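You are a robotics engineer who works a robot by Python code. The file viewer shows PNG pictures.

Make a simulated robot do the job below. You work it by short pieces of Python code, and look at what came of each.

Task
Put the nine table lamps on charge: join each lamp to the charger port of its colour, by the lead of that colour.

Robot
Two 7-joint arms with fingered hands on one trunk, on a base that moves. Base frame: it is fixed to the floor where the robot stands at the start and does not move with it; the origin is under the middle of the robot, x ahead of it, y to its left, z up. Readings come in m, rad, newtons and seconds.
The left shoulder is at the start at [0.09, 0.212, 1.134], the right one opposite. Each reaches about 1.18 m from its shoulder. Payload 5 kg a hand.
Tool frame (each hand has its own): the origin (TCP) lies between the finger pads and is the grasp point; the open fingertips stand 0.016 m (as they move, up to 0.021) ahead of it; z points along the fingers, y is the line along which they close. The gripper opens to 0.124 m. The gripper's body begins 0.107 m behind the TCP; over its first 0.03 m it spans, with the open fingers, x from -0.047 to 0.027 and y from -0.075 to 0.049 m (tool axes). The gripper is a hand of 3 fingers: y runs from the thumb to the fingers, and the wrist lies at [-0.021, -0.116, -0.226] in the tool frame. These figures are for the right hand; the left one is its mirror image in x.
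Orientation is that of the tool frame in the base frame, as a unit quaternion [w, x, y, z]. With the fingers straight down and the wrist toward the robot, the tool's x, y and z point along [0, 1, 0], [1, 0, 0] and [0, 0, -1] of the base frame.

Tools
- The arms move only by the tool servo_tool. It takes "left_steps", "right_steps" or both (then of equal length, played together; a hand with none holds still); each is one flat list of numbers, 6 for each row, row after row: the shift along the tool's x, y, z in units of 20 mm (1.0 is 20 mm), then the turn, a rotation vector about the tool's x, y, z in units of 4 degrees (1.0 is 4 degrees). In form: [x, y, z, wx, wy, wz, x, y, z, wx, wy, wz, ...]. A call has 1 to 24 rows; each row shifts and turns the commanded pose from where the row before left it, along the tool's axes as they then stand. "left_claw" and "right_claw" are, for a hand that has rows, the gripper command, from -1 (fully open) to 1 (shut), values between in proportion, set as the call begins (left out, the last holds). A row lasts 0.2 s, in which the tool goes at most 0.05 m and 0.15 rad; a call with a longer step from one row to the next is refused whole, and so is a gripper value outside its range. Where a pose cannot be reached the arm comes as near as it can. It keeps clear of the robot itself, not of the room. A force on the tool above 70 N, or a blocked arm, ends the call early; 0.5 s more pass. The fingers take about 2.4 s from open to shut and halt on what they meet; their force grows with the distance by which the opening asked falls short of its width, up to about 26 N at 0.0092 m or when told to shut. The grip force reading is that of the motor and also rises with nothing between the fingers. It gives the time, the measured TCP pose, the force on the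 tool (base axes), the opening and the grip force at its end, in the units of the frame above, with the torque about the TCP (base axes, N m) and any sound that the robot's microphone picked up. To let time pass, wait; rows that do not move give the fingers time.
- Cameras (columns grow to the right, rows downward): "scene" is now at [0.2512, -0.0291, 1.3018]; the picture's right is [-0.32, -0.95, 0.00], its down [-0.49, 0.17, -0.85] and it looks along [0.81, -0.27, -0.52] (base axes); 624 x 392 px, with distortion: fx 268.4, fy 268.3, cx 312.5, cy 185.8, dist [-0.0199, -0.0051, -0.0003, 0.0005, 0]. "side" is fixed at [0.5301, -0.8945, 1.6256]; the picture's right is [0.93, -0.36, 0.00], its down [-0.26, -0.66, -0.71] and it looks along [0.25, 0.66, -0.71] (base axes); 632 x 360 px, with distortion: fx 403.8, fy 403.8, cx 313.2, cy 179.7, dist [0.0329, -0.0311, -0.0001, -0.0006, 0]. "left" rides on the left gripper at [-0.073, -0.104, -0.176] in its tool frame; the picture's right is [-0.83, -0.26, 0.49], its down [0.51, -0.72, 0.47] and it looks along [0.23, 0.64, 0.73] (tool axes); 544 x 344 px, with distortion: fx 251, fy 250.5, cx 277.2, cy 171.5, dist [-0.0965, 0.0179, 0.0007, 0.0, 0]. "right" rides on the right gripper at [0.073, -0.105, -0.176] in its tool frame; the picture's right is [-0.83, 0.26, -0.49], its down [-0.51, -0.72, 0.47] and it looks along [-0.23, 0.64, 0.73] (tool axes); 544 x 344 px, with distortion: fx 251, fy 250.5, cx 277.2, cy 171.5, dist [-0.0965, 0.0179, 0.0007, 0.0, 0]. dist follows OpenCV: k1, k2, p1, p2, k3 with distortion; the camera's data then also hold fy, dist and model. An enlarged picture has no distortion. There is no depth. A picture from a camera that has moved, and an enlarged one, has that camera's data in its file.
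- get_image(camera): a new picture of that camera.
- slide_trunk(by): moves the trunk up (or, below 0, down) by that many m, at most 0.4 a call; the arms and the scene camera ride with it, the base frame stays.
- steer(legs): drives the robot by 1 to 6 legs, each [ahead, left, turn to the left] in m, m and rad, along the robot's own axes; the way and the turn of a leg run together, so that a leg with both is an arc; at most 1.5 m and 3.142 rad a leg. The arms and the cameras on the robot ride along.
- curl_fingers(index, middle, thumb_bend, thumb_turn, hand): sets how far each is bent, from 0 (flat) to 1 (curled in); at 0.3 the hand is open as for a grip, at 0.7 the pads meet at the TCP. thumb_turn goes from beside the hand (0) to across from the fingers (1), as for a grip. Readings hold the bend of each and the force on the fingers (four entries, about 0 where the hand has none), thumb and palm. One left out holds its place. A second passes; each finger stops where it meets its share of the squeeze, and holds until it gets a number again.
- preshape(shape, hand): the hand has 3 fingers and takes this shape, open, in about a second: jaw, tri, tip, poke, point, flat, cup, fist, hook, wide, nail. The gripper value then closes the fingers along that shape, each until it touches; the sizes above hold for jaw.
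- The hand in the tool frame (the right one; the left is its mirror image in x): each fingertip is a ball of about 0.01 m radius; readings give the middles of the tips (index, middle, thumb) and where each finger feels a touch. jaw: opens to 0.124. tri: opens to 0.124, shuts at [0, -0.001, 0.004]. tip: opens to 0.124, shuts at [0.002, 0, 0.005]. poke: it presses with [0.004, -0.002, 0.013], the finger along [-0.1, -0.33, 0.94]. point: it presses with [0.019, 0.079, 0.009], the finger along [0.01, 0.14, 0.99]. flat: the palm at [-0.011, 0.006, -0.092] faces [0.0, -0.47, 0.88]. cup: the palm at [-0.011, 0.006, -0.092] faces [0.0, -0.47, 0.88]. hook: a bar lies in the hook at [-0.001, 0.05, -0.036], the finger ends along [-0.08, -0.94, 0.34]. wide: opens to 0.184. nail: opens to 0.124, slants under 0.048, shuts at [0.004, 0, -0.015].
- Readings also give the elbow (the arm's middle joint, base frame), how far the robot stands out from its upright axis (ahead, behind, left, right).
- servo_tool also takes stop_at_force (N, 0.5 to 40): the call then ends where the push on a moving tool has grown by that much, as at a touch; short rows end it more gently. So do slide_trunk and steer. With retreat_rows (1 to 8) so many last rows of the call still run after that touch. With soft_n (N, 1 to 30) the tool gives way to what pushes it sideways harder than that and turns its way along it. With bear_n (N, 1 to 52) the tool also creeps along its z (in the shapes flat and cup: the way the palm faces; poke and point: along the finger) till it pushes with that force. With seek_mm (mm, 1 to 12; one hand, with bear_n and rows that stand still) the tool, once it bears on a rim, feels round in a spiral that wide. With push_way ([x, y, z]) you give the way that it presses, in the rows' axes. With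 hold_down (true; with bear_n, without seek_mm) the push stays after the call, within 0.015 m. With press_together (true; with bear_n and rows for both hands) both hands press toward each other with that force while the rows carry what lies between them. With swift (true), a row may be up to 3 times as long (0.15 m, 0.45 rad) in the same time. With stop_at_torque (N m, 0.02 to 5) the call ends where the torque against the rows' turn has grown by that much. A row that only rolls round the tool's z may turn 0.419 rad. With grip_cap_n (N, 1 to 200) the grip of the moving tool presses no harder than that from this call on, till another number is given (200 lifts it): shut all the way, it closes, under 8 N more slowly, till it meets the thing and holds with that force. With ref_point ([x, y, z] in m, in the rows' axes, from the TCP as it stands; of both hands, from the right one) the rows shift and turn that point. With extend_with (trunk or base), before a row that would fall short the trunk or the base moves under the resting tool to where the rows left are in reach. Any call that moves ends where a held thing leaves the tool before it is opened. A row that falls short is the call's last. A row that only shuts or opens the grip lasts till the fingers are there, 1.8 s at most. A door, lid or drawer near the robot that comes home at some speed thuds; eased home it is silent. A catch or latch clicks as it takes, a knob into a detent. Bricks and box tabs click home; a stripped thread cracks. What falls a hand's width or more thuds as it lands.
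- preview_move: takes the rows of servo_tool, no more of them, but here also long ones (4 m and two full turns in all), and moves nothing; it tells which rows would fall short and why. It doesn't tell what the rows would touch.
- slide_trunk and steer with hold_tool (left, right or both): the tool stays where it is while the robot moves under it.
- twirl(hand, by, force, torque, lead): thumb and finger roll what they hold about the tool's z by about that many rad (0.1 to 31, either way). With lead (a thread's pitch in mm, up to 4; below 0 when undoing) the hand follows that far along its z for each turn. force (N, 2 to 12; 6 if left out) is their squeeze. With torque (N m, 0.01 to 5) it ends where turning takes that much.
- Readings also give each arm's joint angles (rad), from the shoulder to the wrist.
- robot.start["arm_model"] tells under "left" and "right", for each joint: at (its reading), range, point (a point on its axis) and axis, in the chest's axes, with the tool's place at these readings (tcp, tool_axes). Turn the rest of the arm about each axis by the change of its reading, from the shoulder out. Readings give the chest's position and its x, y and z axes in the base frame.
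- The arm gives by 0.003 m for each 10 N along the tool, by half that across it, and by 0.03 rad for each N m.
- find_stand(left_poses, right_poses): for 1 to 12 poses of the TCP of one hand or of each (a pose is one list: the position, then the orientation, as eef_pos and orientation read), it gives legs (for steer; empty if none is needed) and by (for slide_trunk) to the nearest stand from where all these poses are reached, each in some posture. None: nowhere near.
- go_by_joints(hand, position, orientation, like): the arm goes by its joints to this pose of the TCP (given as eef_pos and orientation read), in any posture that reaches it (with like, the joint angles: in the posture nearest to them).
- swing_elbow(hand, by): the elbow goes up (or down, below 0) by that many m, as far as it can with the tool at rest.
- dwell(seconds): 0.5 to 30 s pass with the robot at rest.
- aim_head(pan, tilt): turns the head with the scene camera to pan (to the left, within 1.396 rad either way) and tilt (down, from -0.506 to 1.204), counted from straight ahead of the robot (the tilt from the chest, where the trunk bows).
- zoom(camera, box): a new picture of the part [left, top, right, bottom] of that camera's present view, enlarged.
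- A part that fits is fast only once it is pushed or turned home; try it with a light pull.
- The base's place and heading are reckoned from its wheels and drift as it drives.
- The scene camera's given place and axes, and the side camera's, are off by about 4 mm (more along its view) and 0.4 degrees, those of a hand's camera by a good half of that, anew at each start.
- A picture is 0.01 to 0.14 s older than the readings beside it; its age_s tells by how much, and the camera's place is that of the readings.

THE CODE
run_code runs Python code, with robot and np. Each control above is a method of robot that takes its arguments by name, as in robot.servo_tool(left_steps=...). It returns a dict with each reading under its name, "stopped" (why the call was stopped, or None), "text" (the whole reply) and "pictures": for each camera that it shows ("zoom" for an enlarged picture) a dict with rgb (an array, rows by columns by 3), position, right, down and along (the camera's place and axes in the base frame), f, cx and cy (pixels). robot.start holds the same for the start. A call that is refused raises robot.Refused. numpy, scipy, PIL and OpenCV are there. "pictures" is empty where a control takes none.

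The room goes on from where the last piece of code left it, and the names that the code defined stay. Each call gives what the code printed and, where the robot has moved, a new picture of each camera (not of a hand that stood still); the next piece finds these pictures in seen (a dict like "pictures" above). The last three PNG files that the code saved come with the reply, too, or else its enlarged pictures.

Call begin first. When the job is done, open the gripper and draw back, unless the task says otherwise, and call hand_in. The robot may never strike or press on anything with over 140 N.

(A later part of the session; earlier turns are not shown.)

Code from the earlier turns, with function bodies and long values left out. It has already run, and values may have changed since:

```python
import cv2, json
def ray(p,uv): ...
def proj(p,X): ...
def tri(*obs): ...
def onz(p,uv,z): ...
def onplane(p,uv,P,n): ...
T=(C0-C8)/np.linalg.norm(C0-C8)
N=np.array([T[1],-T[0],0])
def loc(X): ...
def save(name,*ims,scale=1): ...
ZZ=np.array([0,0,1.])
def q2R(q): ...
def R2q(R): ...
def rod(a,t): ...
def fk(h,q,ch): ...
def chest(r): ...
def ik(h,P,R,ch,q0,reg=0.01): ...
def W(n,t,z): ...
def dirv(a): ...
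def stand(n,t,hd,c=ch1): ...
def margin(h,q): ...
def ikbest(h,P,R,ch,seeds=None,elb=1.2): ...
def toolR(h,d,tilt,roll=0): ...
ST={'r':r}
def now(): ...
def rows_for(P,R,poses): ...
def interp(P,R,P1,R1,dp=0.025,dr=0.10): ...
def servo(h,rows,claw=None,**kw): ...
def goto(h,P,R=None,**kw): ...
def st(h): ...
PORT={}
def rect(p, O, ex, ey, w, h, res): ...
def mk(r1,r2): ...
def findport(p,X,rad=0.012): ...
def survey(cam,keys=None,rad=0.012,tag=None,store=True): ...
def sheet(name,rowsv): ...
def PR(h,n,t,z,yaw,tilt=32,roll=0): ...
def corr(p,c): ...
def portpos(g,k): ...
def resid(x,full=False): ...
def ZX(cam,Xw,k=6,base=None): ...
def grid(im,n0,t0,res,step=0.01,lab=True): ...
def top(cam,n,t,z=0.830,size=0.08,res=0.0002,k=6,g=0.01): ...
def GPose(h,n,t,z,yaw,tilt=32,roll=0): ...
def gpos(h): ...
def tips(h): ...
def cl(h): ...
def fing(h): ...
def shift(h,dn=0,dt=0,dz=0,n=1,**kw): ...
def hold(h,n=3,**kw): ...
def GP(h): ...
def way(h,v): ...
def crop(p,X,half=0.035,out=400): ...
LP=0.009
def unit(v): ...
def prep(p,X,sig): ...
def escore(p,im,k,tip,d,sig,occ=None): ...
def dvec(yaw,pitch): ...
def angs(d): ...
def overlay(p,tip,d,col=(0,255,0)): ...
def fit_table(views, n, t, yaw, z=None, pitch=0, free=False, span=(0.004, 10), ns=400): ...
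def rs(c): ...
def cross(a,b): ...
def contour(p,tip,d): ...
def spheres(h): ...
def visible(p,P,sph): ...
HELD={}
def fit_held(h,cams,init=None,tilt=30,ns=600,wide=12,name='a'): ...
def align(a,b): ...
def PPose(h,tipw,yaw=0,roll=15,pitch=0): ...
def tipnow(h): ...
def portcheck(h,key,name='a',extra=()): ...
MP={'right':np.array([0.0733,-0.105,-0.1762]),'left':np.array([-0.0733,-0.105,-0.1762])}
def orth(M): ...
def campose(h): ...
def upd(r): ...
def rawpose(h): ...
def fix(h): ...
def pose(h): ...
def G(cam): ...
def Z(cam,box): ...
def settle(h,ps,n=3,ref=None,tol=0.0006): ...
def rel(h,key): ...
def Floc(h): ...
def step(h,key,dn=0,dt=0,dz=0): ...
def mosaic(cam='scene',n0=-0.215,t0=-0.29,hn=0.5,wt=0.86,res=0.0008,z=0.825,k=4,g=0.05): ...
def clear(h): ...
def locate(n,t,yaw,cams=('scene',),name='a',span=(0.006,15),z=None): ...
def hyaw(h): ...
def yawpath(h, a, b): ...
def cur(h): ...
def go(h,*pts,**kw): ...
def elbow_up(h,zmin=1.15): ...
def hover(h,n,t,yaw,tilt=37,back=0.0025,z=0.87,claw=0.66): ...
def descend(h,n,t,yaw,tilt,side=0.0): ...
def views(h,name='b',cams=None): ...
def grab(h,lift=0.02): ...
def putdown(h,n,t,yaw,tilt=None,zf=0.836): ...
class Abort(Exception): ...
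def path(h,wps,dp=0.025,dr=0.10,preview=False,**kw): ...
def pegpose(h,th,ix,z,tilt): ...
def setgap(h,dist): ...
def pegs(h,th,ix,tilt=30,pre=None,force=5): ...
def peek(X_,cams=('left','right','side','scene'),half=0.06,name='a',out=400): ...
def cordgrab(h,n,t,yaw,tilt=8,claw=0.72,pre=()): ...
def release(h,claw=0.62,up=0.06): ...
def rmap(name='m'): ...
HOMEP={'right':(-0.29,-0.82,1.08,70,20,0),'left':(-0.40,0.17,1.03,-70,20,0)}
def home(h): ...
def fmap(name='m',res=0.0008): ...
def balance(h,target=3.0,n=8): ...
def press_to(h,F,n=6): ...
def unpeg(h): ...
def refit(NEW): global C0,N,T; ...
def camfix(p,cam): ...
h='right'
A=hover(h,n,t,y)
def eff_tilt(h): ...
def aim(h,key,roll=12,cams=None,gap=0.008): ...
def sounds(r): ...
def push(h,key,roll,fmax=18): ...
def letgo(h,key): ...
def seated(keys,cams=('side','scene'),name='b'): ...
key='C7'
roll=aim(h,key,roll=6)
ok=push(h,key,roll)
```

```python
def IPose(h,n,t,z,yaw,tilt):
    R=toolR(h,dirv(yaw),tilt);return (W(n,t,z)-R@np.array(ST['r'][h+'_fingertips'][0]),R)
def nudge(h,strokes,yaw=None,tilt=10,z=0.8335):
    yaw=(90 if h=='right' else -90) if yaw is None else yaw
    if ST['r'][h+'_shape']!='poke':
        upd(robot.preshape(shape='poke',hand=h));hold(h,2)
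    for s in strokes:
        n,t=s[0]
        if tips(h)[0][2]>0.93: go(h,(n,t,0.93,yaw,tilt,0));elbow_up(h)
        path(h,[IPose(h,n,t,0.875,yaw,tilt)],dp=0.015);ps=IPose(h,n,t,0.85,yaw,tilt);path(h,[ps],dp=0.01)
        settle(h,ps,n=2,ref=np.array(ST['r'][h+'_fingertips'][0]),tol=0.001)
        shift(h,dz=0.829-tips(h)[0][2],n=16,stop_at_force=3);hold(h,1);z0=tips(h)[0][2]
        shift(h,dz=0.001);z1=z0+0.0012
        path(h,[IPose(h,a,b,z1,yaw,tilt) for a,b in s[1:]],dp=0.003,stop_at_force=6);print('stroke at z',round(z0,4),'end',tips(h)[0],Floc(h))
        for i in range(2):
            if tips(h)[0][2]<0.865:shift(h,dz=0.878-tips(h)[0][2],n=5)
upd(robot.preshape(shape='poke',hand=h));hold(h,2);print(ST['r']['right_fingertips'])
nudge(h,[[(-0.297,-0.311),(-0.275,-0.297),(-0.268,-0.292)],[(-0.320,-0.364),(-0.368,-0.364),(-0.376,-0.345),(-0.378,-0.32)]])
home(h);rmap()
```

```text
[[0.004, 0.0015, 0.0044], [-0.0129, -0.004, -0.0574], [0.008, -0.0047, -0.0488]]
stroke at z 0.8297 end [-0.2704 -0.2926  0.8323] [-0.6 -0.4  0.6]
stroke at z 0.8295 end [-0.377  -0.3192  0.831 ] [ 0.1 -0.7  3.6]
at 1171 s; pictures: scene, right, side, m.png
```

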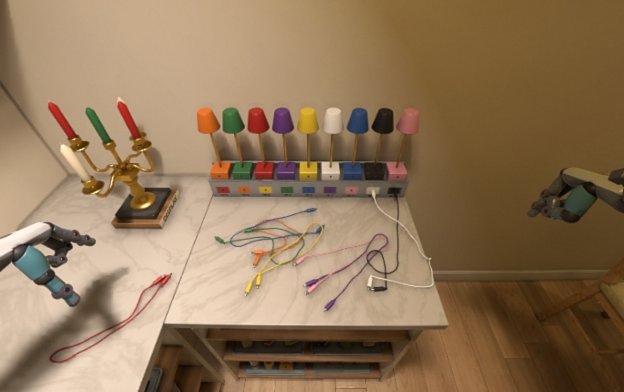

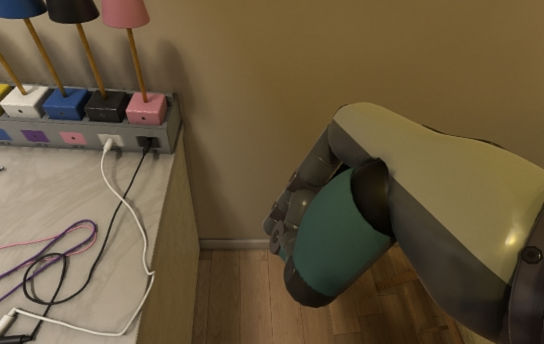

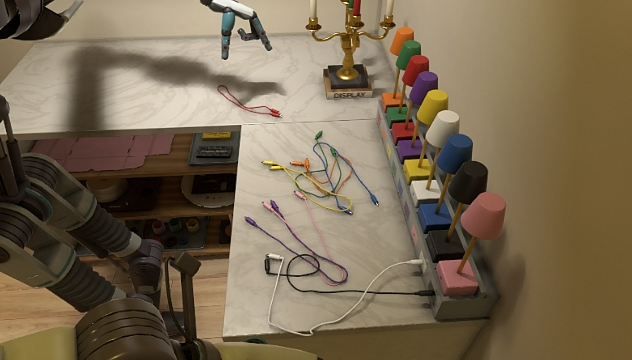

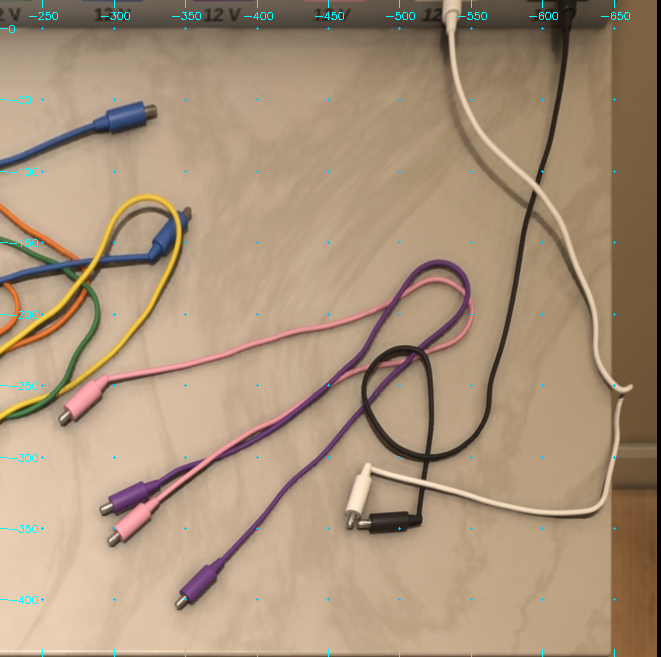

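```python
def pick(h,n,t,y,side=0.0,pre=None,tilt=37,claw=0.66,cams=None,zmax=0.8345):
    n,t,y=locate(n,t,y,cams=cams or ('scene',),name=None)
    if pre:go(h,*pre)
    A=hover(h,n,t,y,tilt,claw=claw);z=descend(h,*A,side=side)
    ims=peek(W(*gpos(h)),cams=(h,),half=0.04,name=None,out=300)
    ok=False
    if z<zmax:
        ok=grab(h,0.03);ims+=peek(W(*gpos(h)),cams=(h,'scene'),half=0.04,name=None,out=300)
    else: print('TOO HIGH, not closed');ims+=peek(W(*gpos(h)),cams=('scene','side'),half=0.04,name=None,out=300)
    save('b',*ims);return ok
def present(h,t,cams=None,tilt=37,n=-0.11,z=0.91,yaw=None):
    yaw=(10 if h=='right' else -10) if yaw is None else yaw
    go(h,(n,t,z,yaw,tilt,8),dp=0.01,dr=0.07);elbow_up(h,1.13);hold(h,2);fix(h)
    fit_held(h,cams or [h,'side'],tilt=tilt-5,wide=15,name='c');print('eff tilt %.1f'%eff_tilt(h))
ok=pick(h,-0.261,-0.278,137)
if ok:
    go(h,(-0.24,-0.31,0.90,110,37,0),(-0.17,-0.38,0.92,60,37,0),dp=0.01,dr=0.07);present(h,-0.45)
```

```text
plug middle [-0.2626 -0.2782] yaw 136.2 score 40
right tcp [-0.2622 -0.2765  0.855 ] q [ 1.21  0.72 -1.42  1.72  1.69 -0.65  0.08] elb [-0.49 -0.82  1.12] F [0.3, 0.4, 0.3] open 0.0222 ff 0.1 chest z 1.3466
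{'table': 0.114, 'lamps': 0.162, 'candles': 0.514, 'shelf': 0.929}
STOPPED stopped in row 14 (right hand): the force on the tool changed by as much as was asked; the commanded pose now lies on the row's line, as far along as 
down at [-0.2617 -0.2806  0.8346]
tips [0.0053, 0.0207, -0.0143] [0.0021, -0.0219, -0.0167] ff [0.0, 0.1, 0.1, 0.0, 0.0, 0.1] touch None open 0.0213 grip 0.2 F [0.14, -0.92, 2.74]
TOO HIGH, not closed
at 1189 s; pictures: scene, right, side, b.png
```

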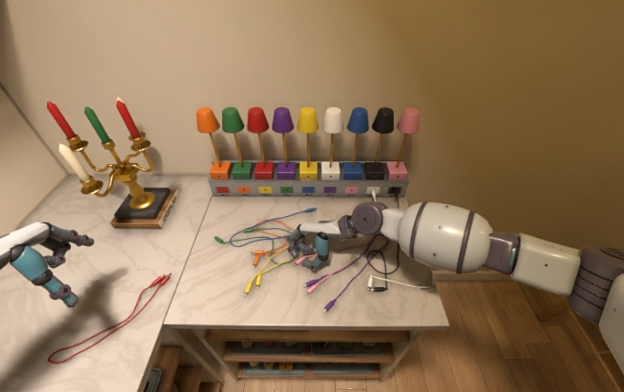

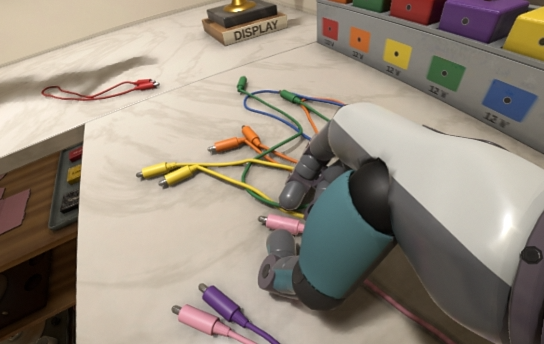

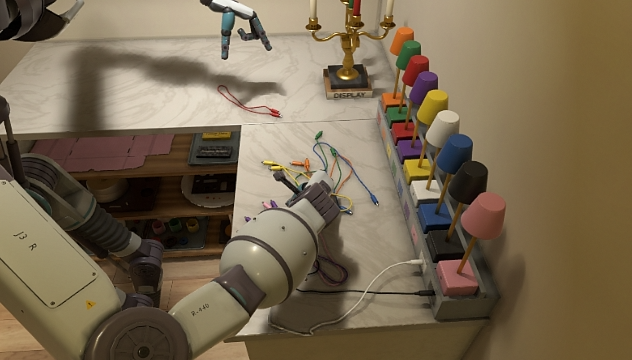

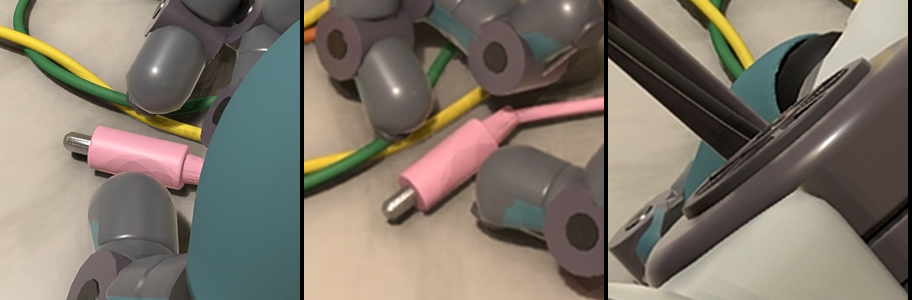

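```python
shift(h,dz=0.0055,n=3);v=dirv(A[2]*0+136.2+90)*0.016;shift(h,v@N,v@T,0,n=6)
shift(h,dz=0.826-gpos(h)[2],n=11,stop_at_force=3.5);hold(h,2);print(gpos(h));fing(h)
ims=peek(W(*gpos(h)),cams=(h,),half=0.04,name=None,out=300);ok=False
if gpos(h)[2]<0.8345: ok=grab(h,0.03)
ims+=peek(W(*gpos(h)),cams=(h,'scene'),half=0.04,name=None,out=300);save('b',*ims)
if ok:
    go(h,(-0.24,-0.31,0.90,110,37,0),(-0.17,-0.38,0.92,60,37,0),dp=0.01,dr=0.07);present(h,-0.45)
```

```text
STOPPED stopped in row 9 (right hand): the force on the tool changed by as much as was asked; the commanded pose now lies on the row's line, as far along as t
[-0.272  -0.2938  0.8315]
tips [0.0044, 0.0206, -0.0139] [0.0028, -0.0208, -0.0171] ff [0.1, 0.1, 0.1, 0.0, 0.2, 0.0] touch None open 0.0219 grip 0.1 F [-0.25, 0.16, 0.85]
tips [0.0064, 0.0103, -0.0143] [0.003, -0.0147, -0.0159] ff [10.1, 0.1, 0.1, 0.1, 10.1, 0.1] touch [[0.0045, 0.0043, -0.009], None, [0.0039, -0.0079, -0.0091]] open 0.0025 grip 12.2 F [0.01, 0.16, -0.19]
held: along 28.9 mm, off 0.8 0.6 mm, yaw -5.4, droop -6.4 deg; tip [-0.0819 -0.4406  0.9103] [14.  11.8] 66.0
eff tilt 25.6
at 1215 s; pictures: scene, right, side, b.png, c.png
```

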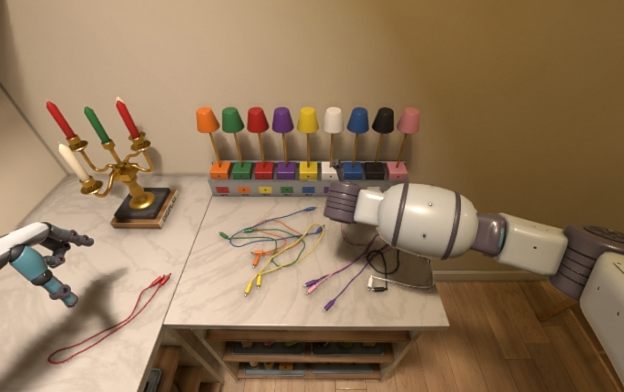

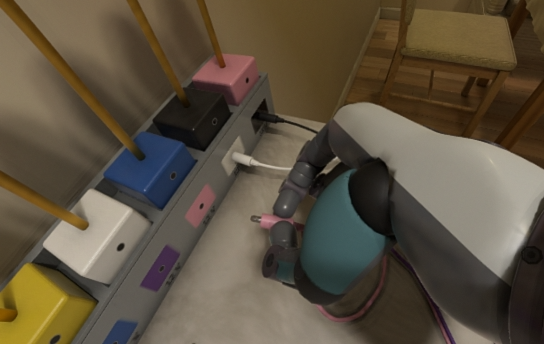

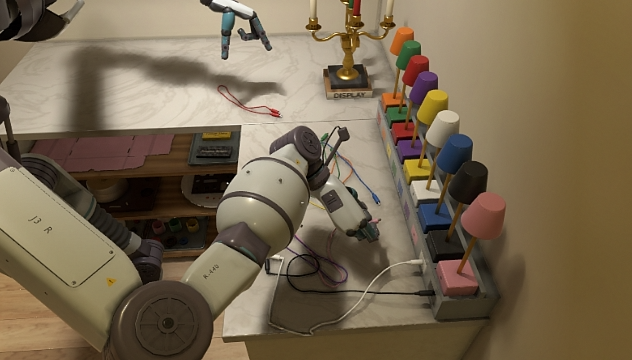

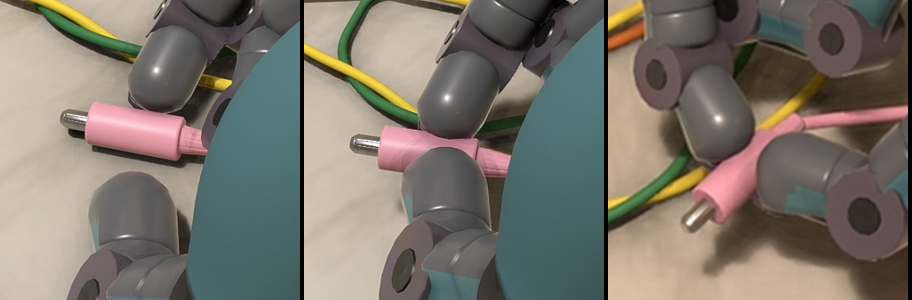

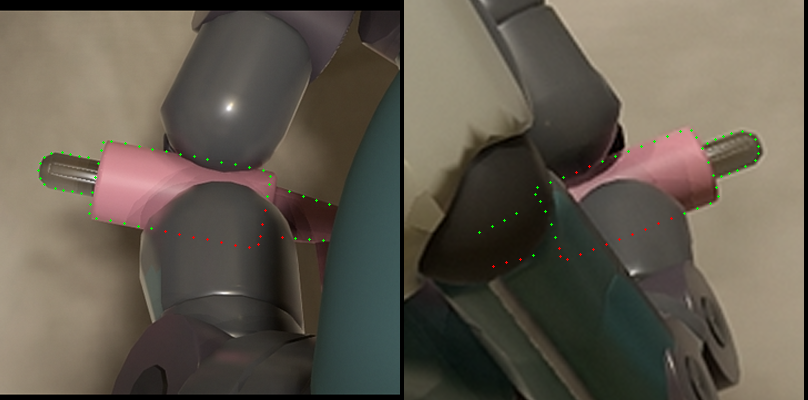

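```python
def aim(h,key,roll=12,gap=0.008):
    ps=PPose(h,PORT[key]-0.035*N+0.006*ZZ,0,roll);path(h,[ps],dp=0.008,dr=0.05)
    ps=PPose(h,PORT[key]-gap*N,0,roll);path(h,[ps],dp=0.005,dr=0.04);settle(h,ps,n=2)
    old=HELD[h];fit_held(h,[h],tilt=eff_tilt(h),wide=7,name='a');new=HELD[h];HELD[h]=old
    v=unit(old[0]-MP[h]);d=new[0]-old[0];d-=v*(d@v);print('seen shift in hand (mm)',(d*1000).round(1))
    P,R=pose(h);print('tilt %.1f'%eff_tilt(h),'cam',loc(P+R@MP[h]),'rel',rel(h,key));st(h);c=cl(h);print(c)
    if np.linalg.norm(d)>0.0022:return False
    HELD[h]=(old[0]+0.6*d,old[1]);return c['table']>0.03
def plug_in(h,key,roll):
    if not aim(h,key,roll):print('NOT AIMED');return False
    ok=push(h,key,roll)
    if ok: letgo(h,key);home(h)
    return ok
ok=plug_in(h,'C6',12)
if ok: seated(['C6','C7']);rmap()
```

```text
held: along 28.4 mm, off -0.0 -0.0 mm, yaw -4.5, droop -4.4 deg; tip [-0.0062 -0.4517  0.8607] [-1.8  3.7] 39.7
seen shift in hand (mm) [ 0.9  0.9 -0.3]
tilt 25.6 cam [-0.0318 -0.3871  1.0568] rel [-7.7 -0.7 -0.9]
right tcp [-0.0329 -0.4507  0.8485] q [ 1.28  0.46 -1.32  1.45  0.55 -1.73  2.78] elb [-0.41 -0.71  1.11] F [0.0, 0.4, -0.7] open 0.0012 ff 11.4 chest z 1.346
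{'table': 0.147, 'lamps': 0.012, 'candles': 0.422, 'shelf': 0.852}
[-3.  -0.5  1.3] F[-0.   0.1  0.2] 
[-1.4 -1.4  0.1] F[-0.3 -0.2 -0. ] 
[-0.8 -1.3 -1.6] F[ 0.2 -0.3  0. ] 
[ 1.7 -0.9 -1.4] F[-0.2  0.  -0.5] 
[ 1.9 -0.3  0. ] F[-1.2  0.4 -0.2] 
[ 3.9  1.4 -0.6] F[-1.6 -0.9 -0.3] 
[ 6.2  0.9 -0.9] F[-1.5 -1.3 -0.2] 
[6.8 0.1 0.2] F[-1.8 -0.6 -0.2] 
[ 7.2 -0.3 -0.2] F[-4.4 -0.2 -1. ] 
[ 7.2 -0.3 -0.3] F[-5.2 -1.1 -1.4] 
[ 6.9 -0.5 -1.2] F[-6.6 -0.7 -1.2] 
[ 7.3 -0.7 -1.5] F[-7.4 -0.2 -0.8] 
[10.9 -0.5 -1.8] F[-5.5 -1.4 -1.2] 
[11.3 -0.2 -1.8] F[-6.  -0.8 -1.1] heard: snap
[11.3 -0.2 -1.8] F[-5.6 -0.6 -0.9] 
[11.6 -0.  -1.4] F[-5.1 -0.3 -0.2] 
[11.6 -0.1 -1.5] F[-3.3 -0.3  0.2] 
[10.1 -0.6 -0.8] F[-1.7 -1.5  0.3] 
[10.5 -0.5 -0.8] F[ 2.2 -1.5  2.3] 
held a pull of 2.2 N
[ 9.5  0.1 -1.5] F[ 1.8 -1.9  1.5] 
let go []
at 1263 s; pictures: scene, right, side, a.png, b.png, m.png
```

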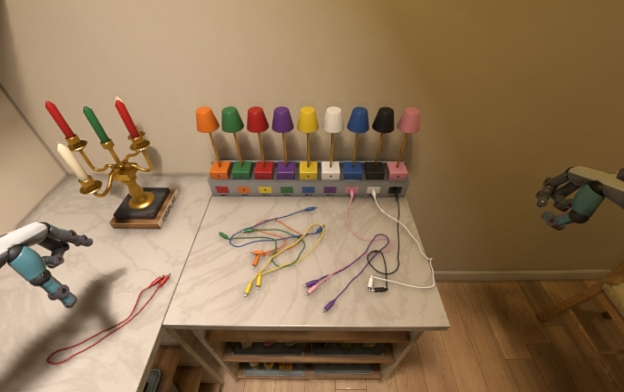

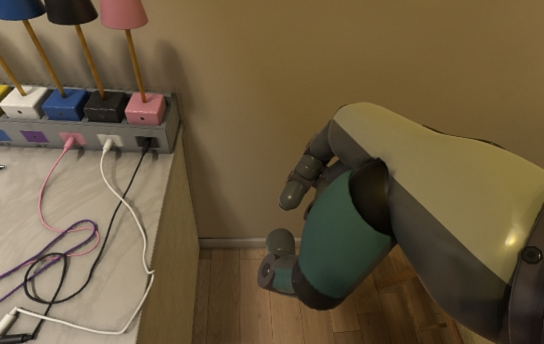

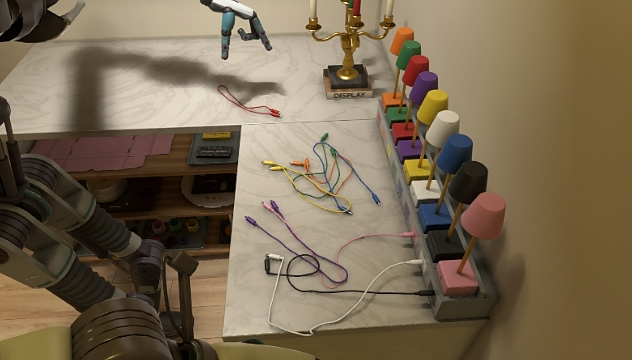

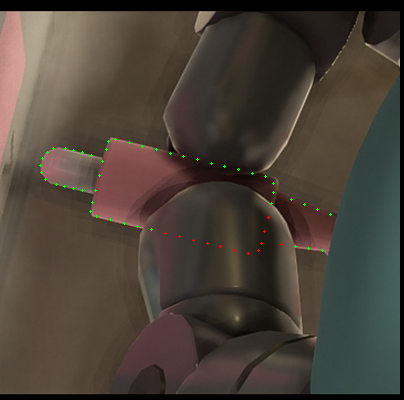

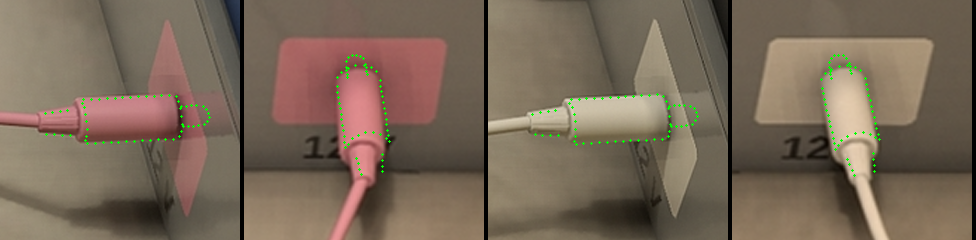

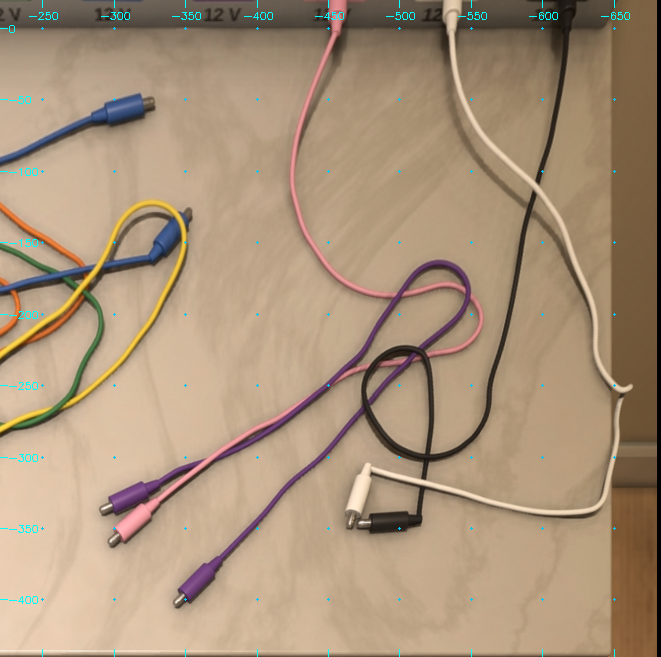

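```python
ok=pick(h,-0.346,-0.4925,92,tilt=39)
if ok:
    go(h,(-0.35,-0.44,0.87,90,39,0),(-0.32,-0.41,0.93,75,39,0),dp=0.006,dr=0.05);hold(h,2)
    save('c',Z('side',[230,200,430,340])['rgb'],Z('left',[430,130,544,260])['rgb'])
```

```text
plug middle [-0.3474 -0.4909] yaw 95.1 score 47
right tcp [-0.347  -0.488   0.8558] q [ 1.02  1.28 -1.48  2.17  0.32 -0.32  1.68] elb [-0.68 -0.98  1.22] F [-0.2, -0.9, 0.1] open 0.0214 ff 0.1 chest z 1.3454
{'table': 0.112, 'lamps': 0.366, 'candles': 0.737, 'shelf': 1.067}
STOPPED stopped in row 15 (right hand): the force on the tool changed by as much as was asked; the commanded pose now lies on the row's line, as far along as 
down at [-0.3462 -0.4931  0.8336]
tips [0.0054, 0.0202, -0.016] [0.0024, -0.0214, -0.0163] ff [0.0, 0.0, 0.0, 0.1, 0.1, 0.0] touch None open 0.021 grip 0.1 F [-1.14, 0.35, 2.56]
tips [0.0059, 0.0098, -0.0139] [0.0032, -0.0133, -0.0158] ff [10.3, 0.0, 0.1, 0.1, 9.9, 0.0] touch [[0.0022, 0.0038, -0.0074], None, [0.002, -0.0065, -0.0085]] open 0.0019 grip 11.5 F [-0.31, -0.24, -0.01]
at 1291 s; pictures: scene, right, side, b.png, c.png
```

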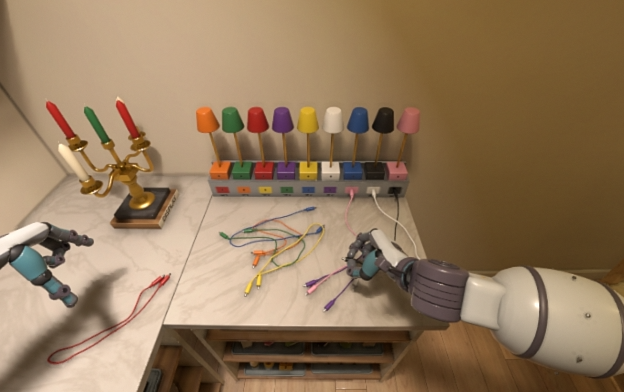

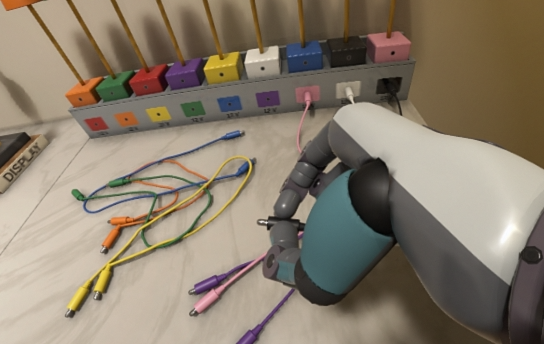

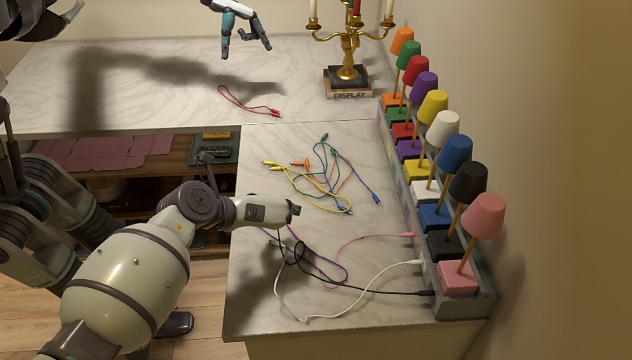

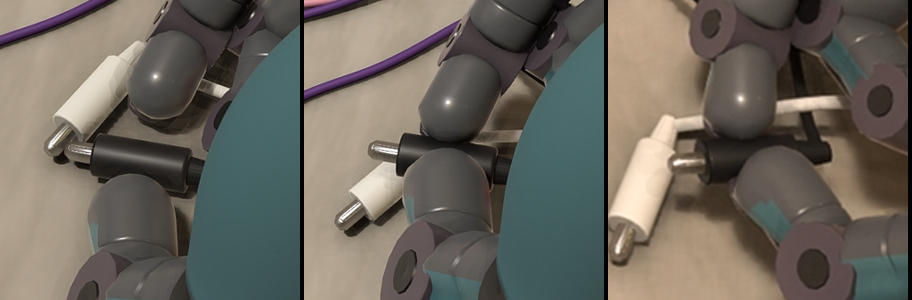

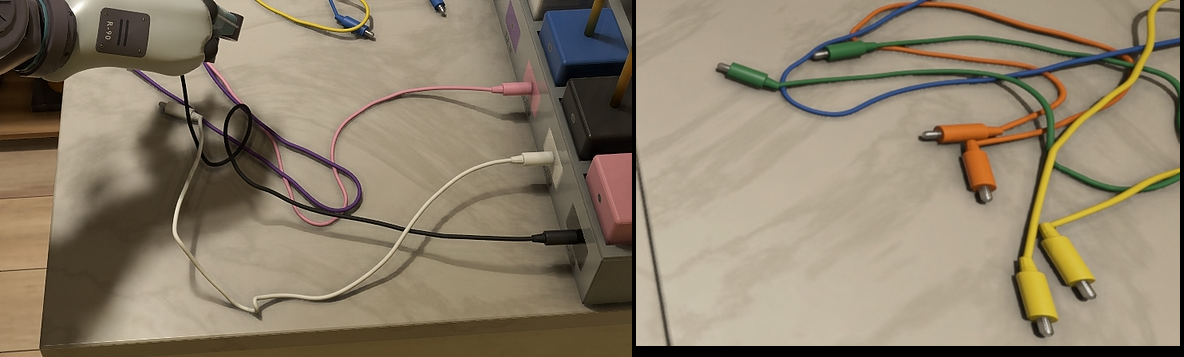

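```python
ims=[]
for p_ in [(-0.32,-0.40,0.99,80,39,0),(-0.31,-0.40,1.05,80,39,0)]:
    go(h,p_,dp=0.004,dr=0.05,stop_at_force=3);hold(h,3);print(Floc(h))
    ims+=peek(W(-0.30,-0.46,0.88),cams=('side','scene'),half=0.11,name=None,out=380)
save('a',*ims)
```

```text
[ 0.2 -0.1 -0.1]
[ 0.1  0.3 -0.2]
at 1302 s; pictures: scene, right, side, a.png
```

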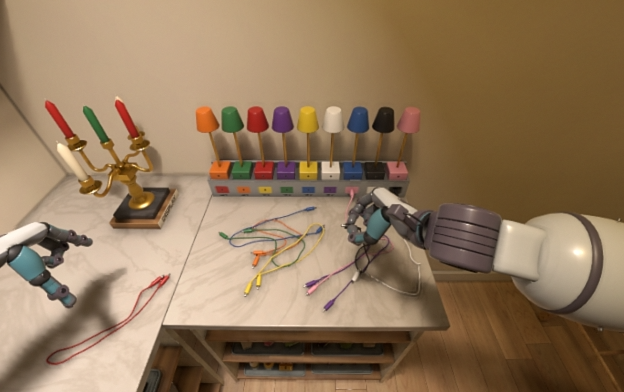

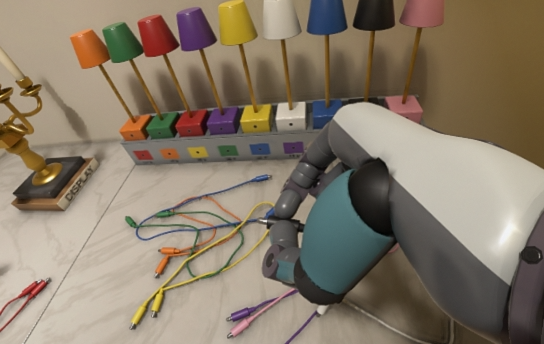

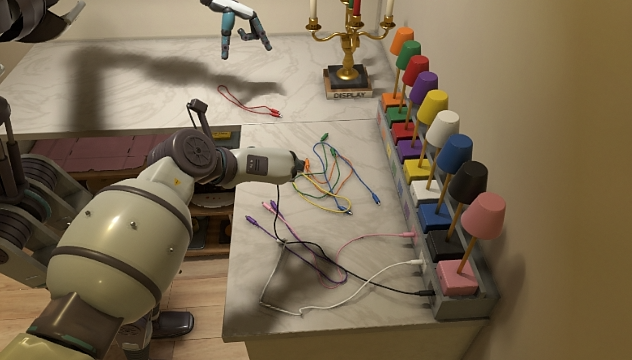

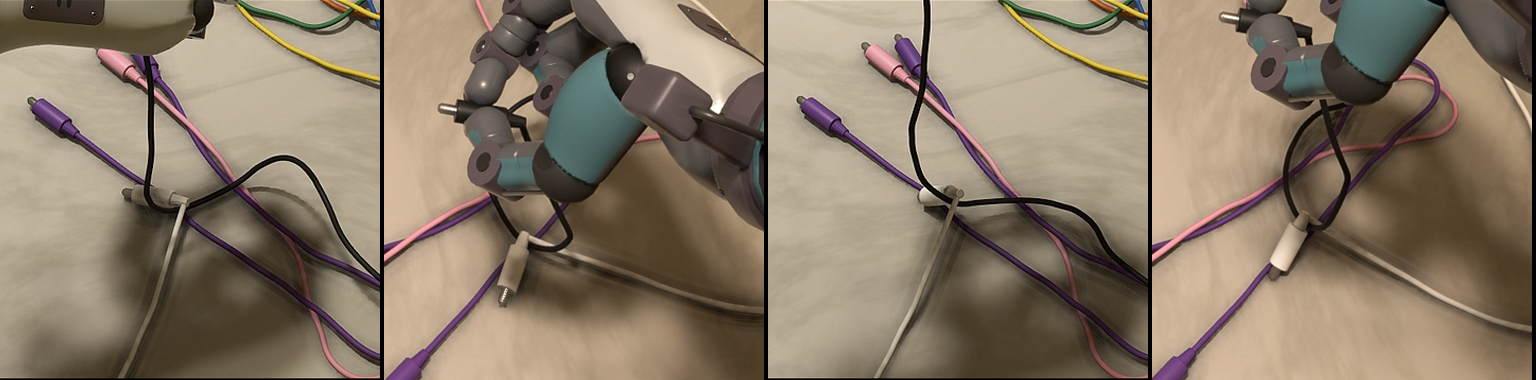

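```python
go(h,(-0.27,-0.45,0.99,60,39,0),(-0.18,-0.51,0.96,25,39,0),dp=0.006,dr=0.05);present(h,-0.535,tilt=39,n=-0.12,z=0.945)
```

```text
held: along 23.5 mm, off -0.7 0.0 mm, yaw -2.1, droop -4.9 deg; tip [-0.0965 -0.5278  0.9446] [10.8 10. ] 73.0
eff tilt 29.1
at 1315 s; pictures: scene, right, side, c.png
```

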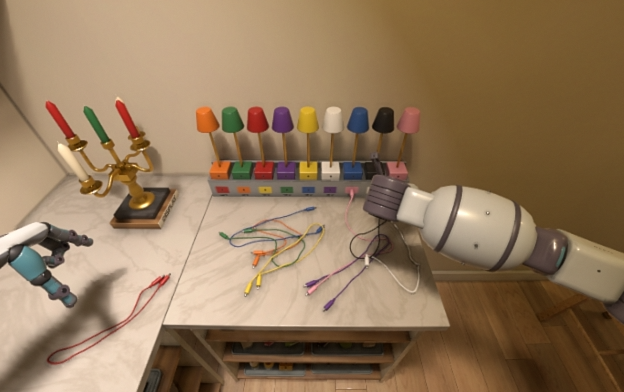

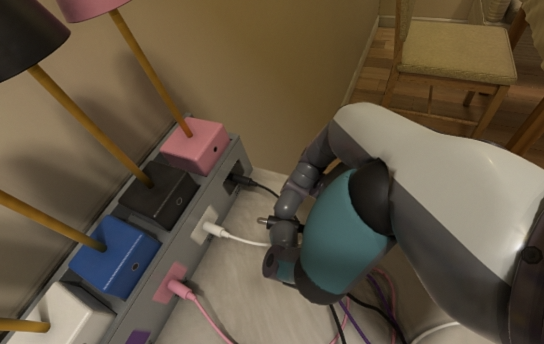

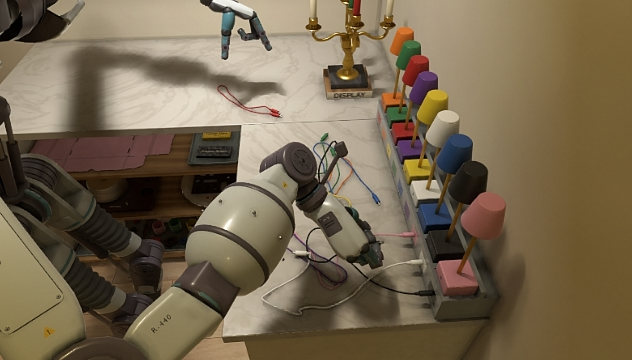

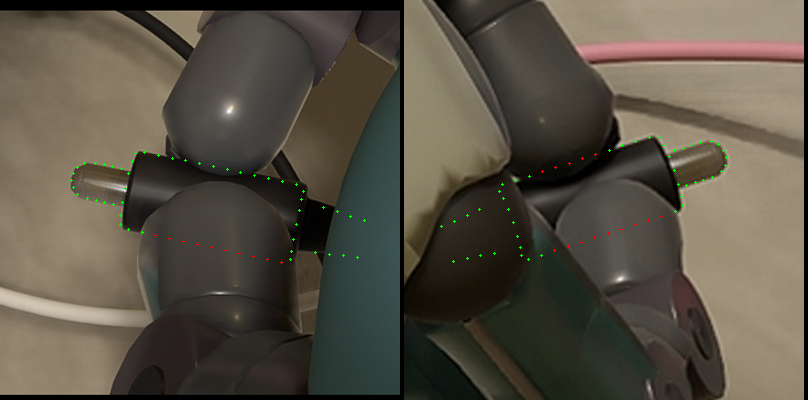

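```python
key='L7';ok=aim(h,key,20)
P,R=pose(h);cw=P+R@MP[h];ims=peek(cw,cams=('side',),half=0.07,name=None,out=340)
if ok and loc(cw)[0]<-0.033:
    ok=push(h,key,20);ims+=peek(cw,cams=('side',),half=0.07,name=None,out=340)
    if ok: letgo(h,key);home(h);seated(['L7']);rmap()
save('a',*ims)
```

```text
held: along 23.4 mm, off -0.1 0.9 mm, yaw -5.5, droop -4.8 deg; tip [-0.0005 -0.5263  0.9191] [1.7 5.7] 40.9
seen shift in hand (mm) [ 0.3 -0.2  0.2]
tilt 29.1 cam [-0.039  -0.4927  1.122 ] rel [-7.7 -0.1  0.2]
right tcp [-0.0208 -0.5257  0.9075] q [ 1.22  0.64 -1.12  1.61  0.57 -1.62  2.67] elb [-0.46 -0.79  1.12] F [0.2, 0.6, 0.2] open 0.0009 ff 11.5 chest z 1.3446
{'table': 0.205, 'lamps': 0.019, 'candles': 0.534, 'shelf': 0.932}
[-2.6 -0.6  0.2] F[0.1 0.1 0.1] 
[-0.7 -1.1 -0. ] F[-0.2 -0.2 -0.1] 
[ 0.1 -0.3  0. ] F[ 0.1 -0.1 -0.3] 
[ 0.9 -0.  -0.6] F[-0.5 -0.5 -0.2] 
[ 3.4  0.1 -0.5] F[-1.6 -0.5 -0.3] 
[ 5.6 -0.6  0. ] F[-1.7 -0.5 -0.4] 
[6.  0.3 0.6] F[-2.7 -0.8 -0.7] 
[6.4 0.5 0.5] F[-4.7 -2.5 -1.3] 
[ 7.5 -0.9  1. ] F[-5.6 -1.3 -0.5] 
[7.6 0.5 1.4] F[-6.2 -0.3  0.2] 
[ 9.1 -0.2  0.5] F[-5.3  0.1  0. ] 
[10.7 -0.4 -0.9] F[-5.3  0.4 -0.3] 
[10.7 -0.4 -0.8] F[-5.6  1.4 -0.2] 
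[12.  -0.2 -0.2] F[-6.   0.9  0.1] heard: snap
[12.1 -0.2 -0.3] F[-6.   1.1 -0.4] 
[12.1 -0.2 -0.3] F[-6.   0.9 -0.5] 
[12.1 -0.4 -0.3] F[-3.   0.9  0.1] 
[11.8 -0.8 -0.1] F[-0.8  0.8 -0.1] 
[11.7 -0.8 -0.1] F[ 0.1 -0.1  1.3] 
[ 9.9 -0.2 -0.2] F[ 1.2 -0.1  0.1] 
held a pull of 1.2 N
[10.3 -1.2 -0.1] F[0.9 1.1 0.5] 
let go []
at 1360 s; pictures: scene, right, side, b.png, m.png, a.png
```

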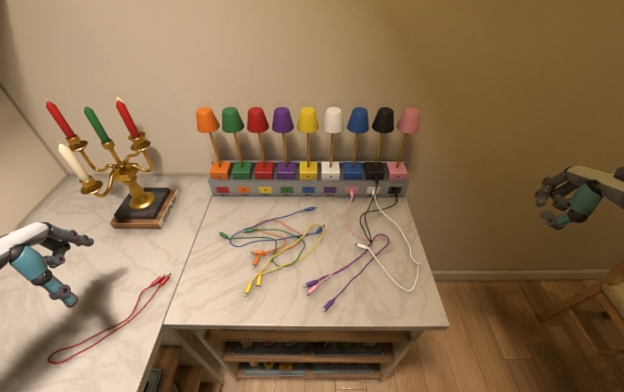

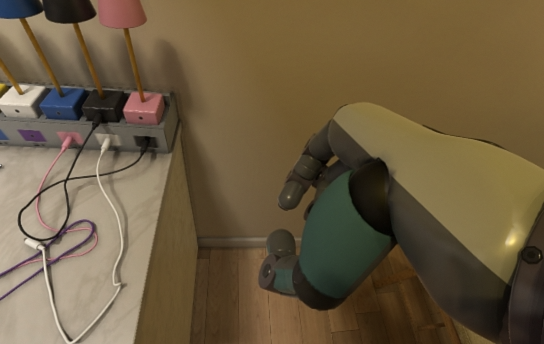

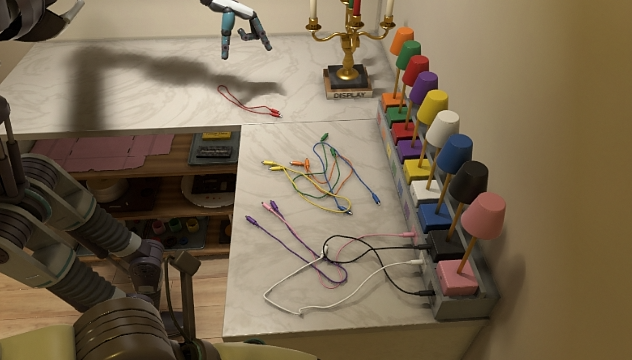

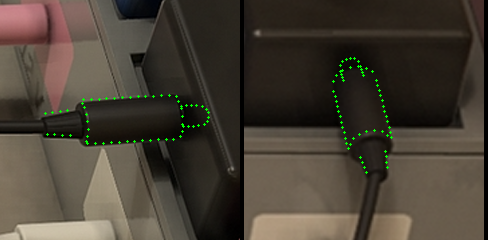

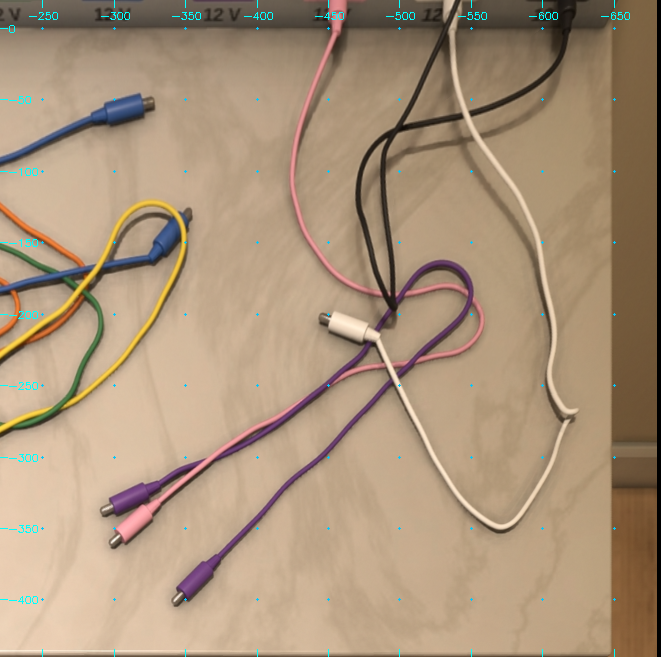

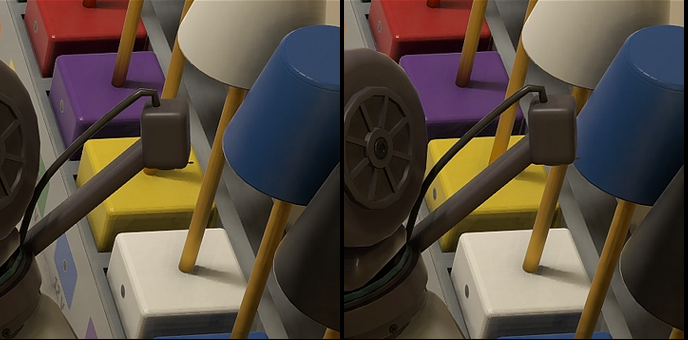

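```python
cordgrab(h,-0.278,-0.5165,25,tilt=10,pre=[(-0.26,-0.62,0.97,45,15,0)])
go(h,(-0.29,-0.53,0.91,45,10,0),(-0.345,-0.55,0.91,85,10,0),dp=0.005,dr=0.04);hold(h,4)
go(h,(-0.36,-0.535,0.885,92,10,0),(-0.365,-0.56,0.845,92,10,0),dp=0.004,dr=0.04)
release(h);home(h);rmap()
```

```text
STOPPED stopped in row 16 (right hand): the force on the tool changed by as much as was asked; the commanded pose now lies on the row's line, as far along as 
down at [-0.2785 -0.5161  0.8293]
tips [0.0053, 0.0181, -0.0141] [0.0031, -0.0191, -0.0155] ff [0.1, 0.0, 0.1, 0.1, 1.7, 0.0] touch [None, None, [-0.0018, -0.011, -0.0047]] open 0.017 grip 0.1 F [-0.55, 0.29, 1.48]
at 1401 s; pictures: scene, right, side, a.png, m.png
```

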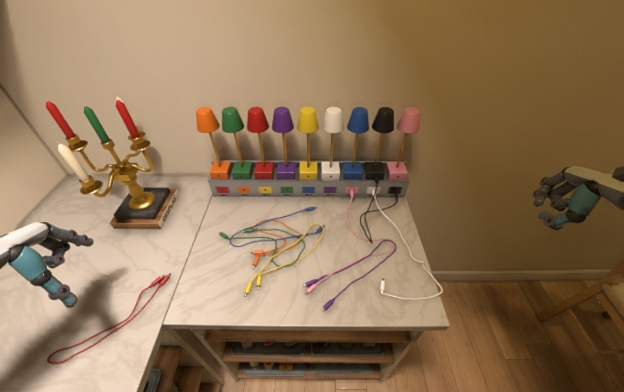

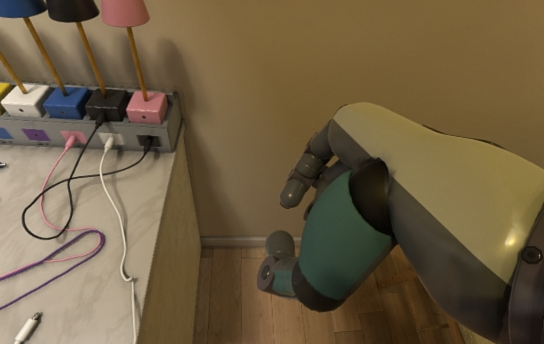

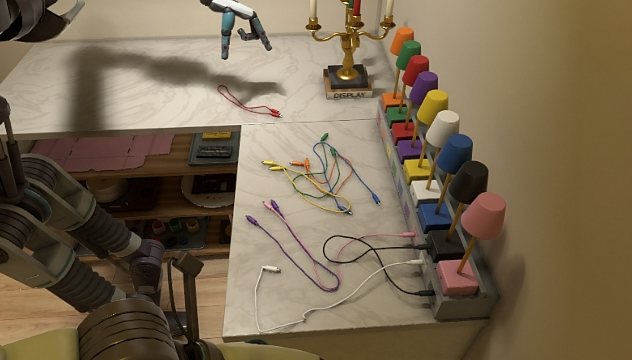

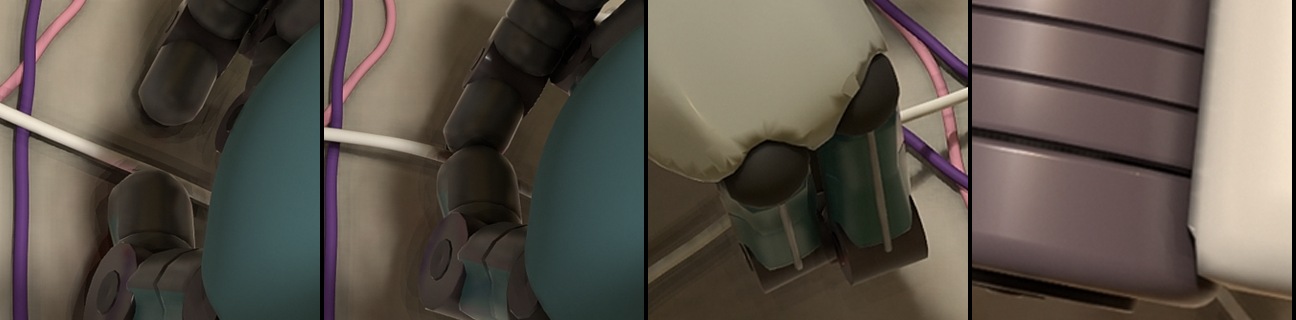

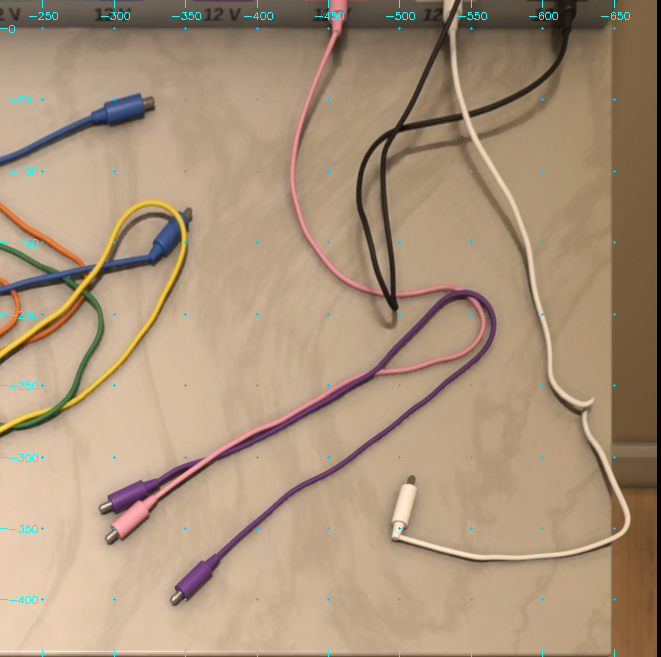

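```python
import inspect
fmap()
```

```text
at 1403 s; pictures: m.png
```

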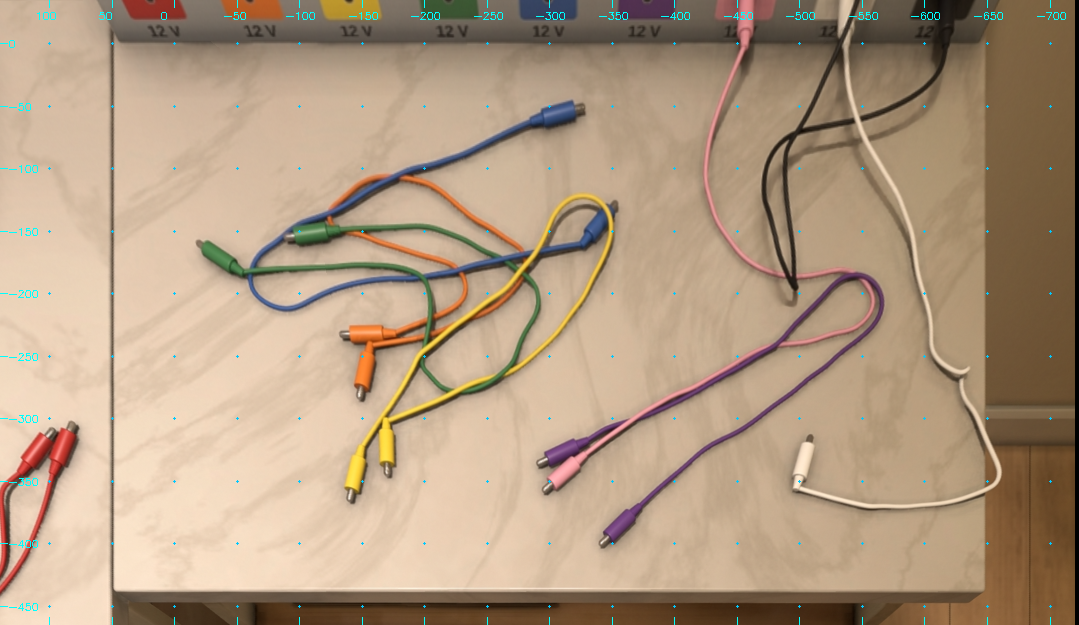

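```python
print(HOMEP)
a=robot.get_image(camera='scene')['pictures']['scene']['rgb'];b=robot.get_image(camera='side')['pictures']['side']['rgb']
save('a',cv2.resize(a,None,fx=1.6,fy=1.6));save('b',cv2.resize(b,None,fx=1.6,fy=1.6))
```

```text
{'right': (-0.29, -0.82, 1.08, 70, 20, 0), 'left': (-0.4, 0.17, 1.03, -70, 20, 0)}
at 1405 s; pictures: a.png, b.png
```

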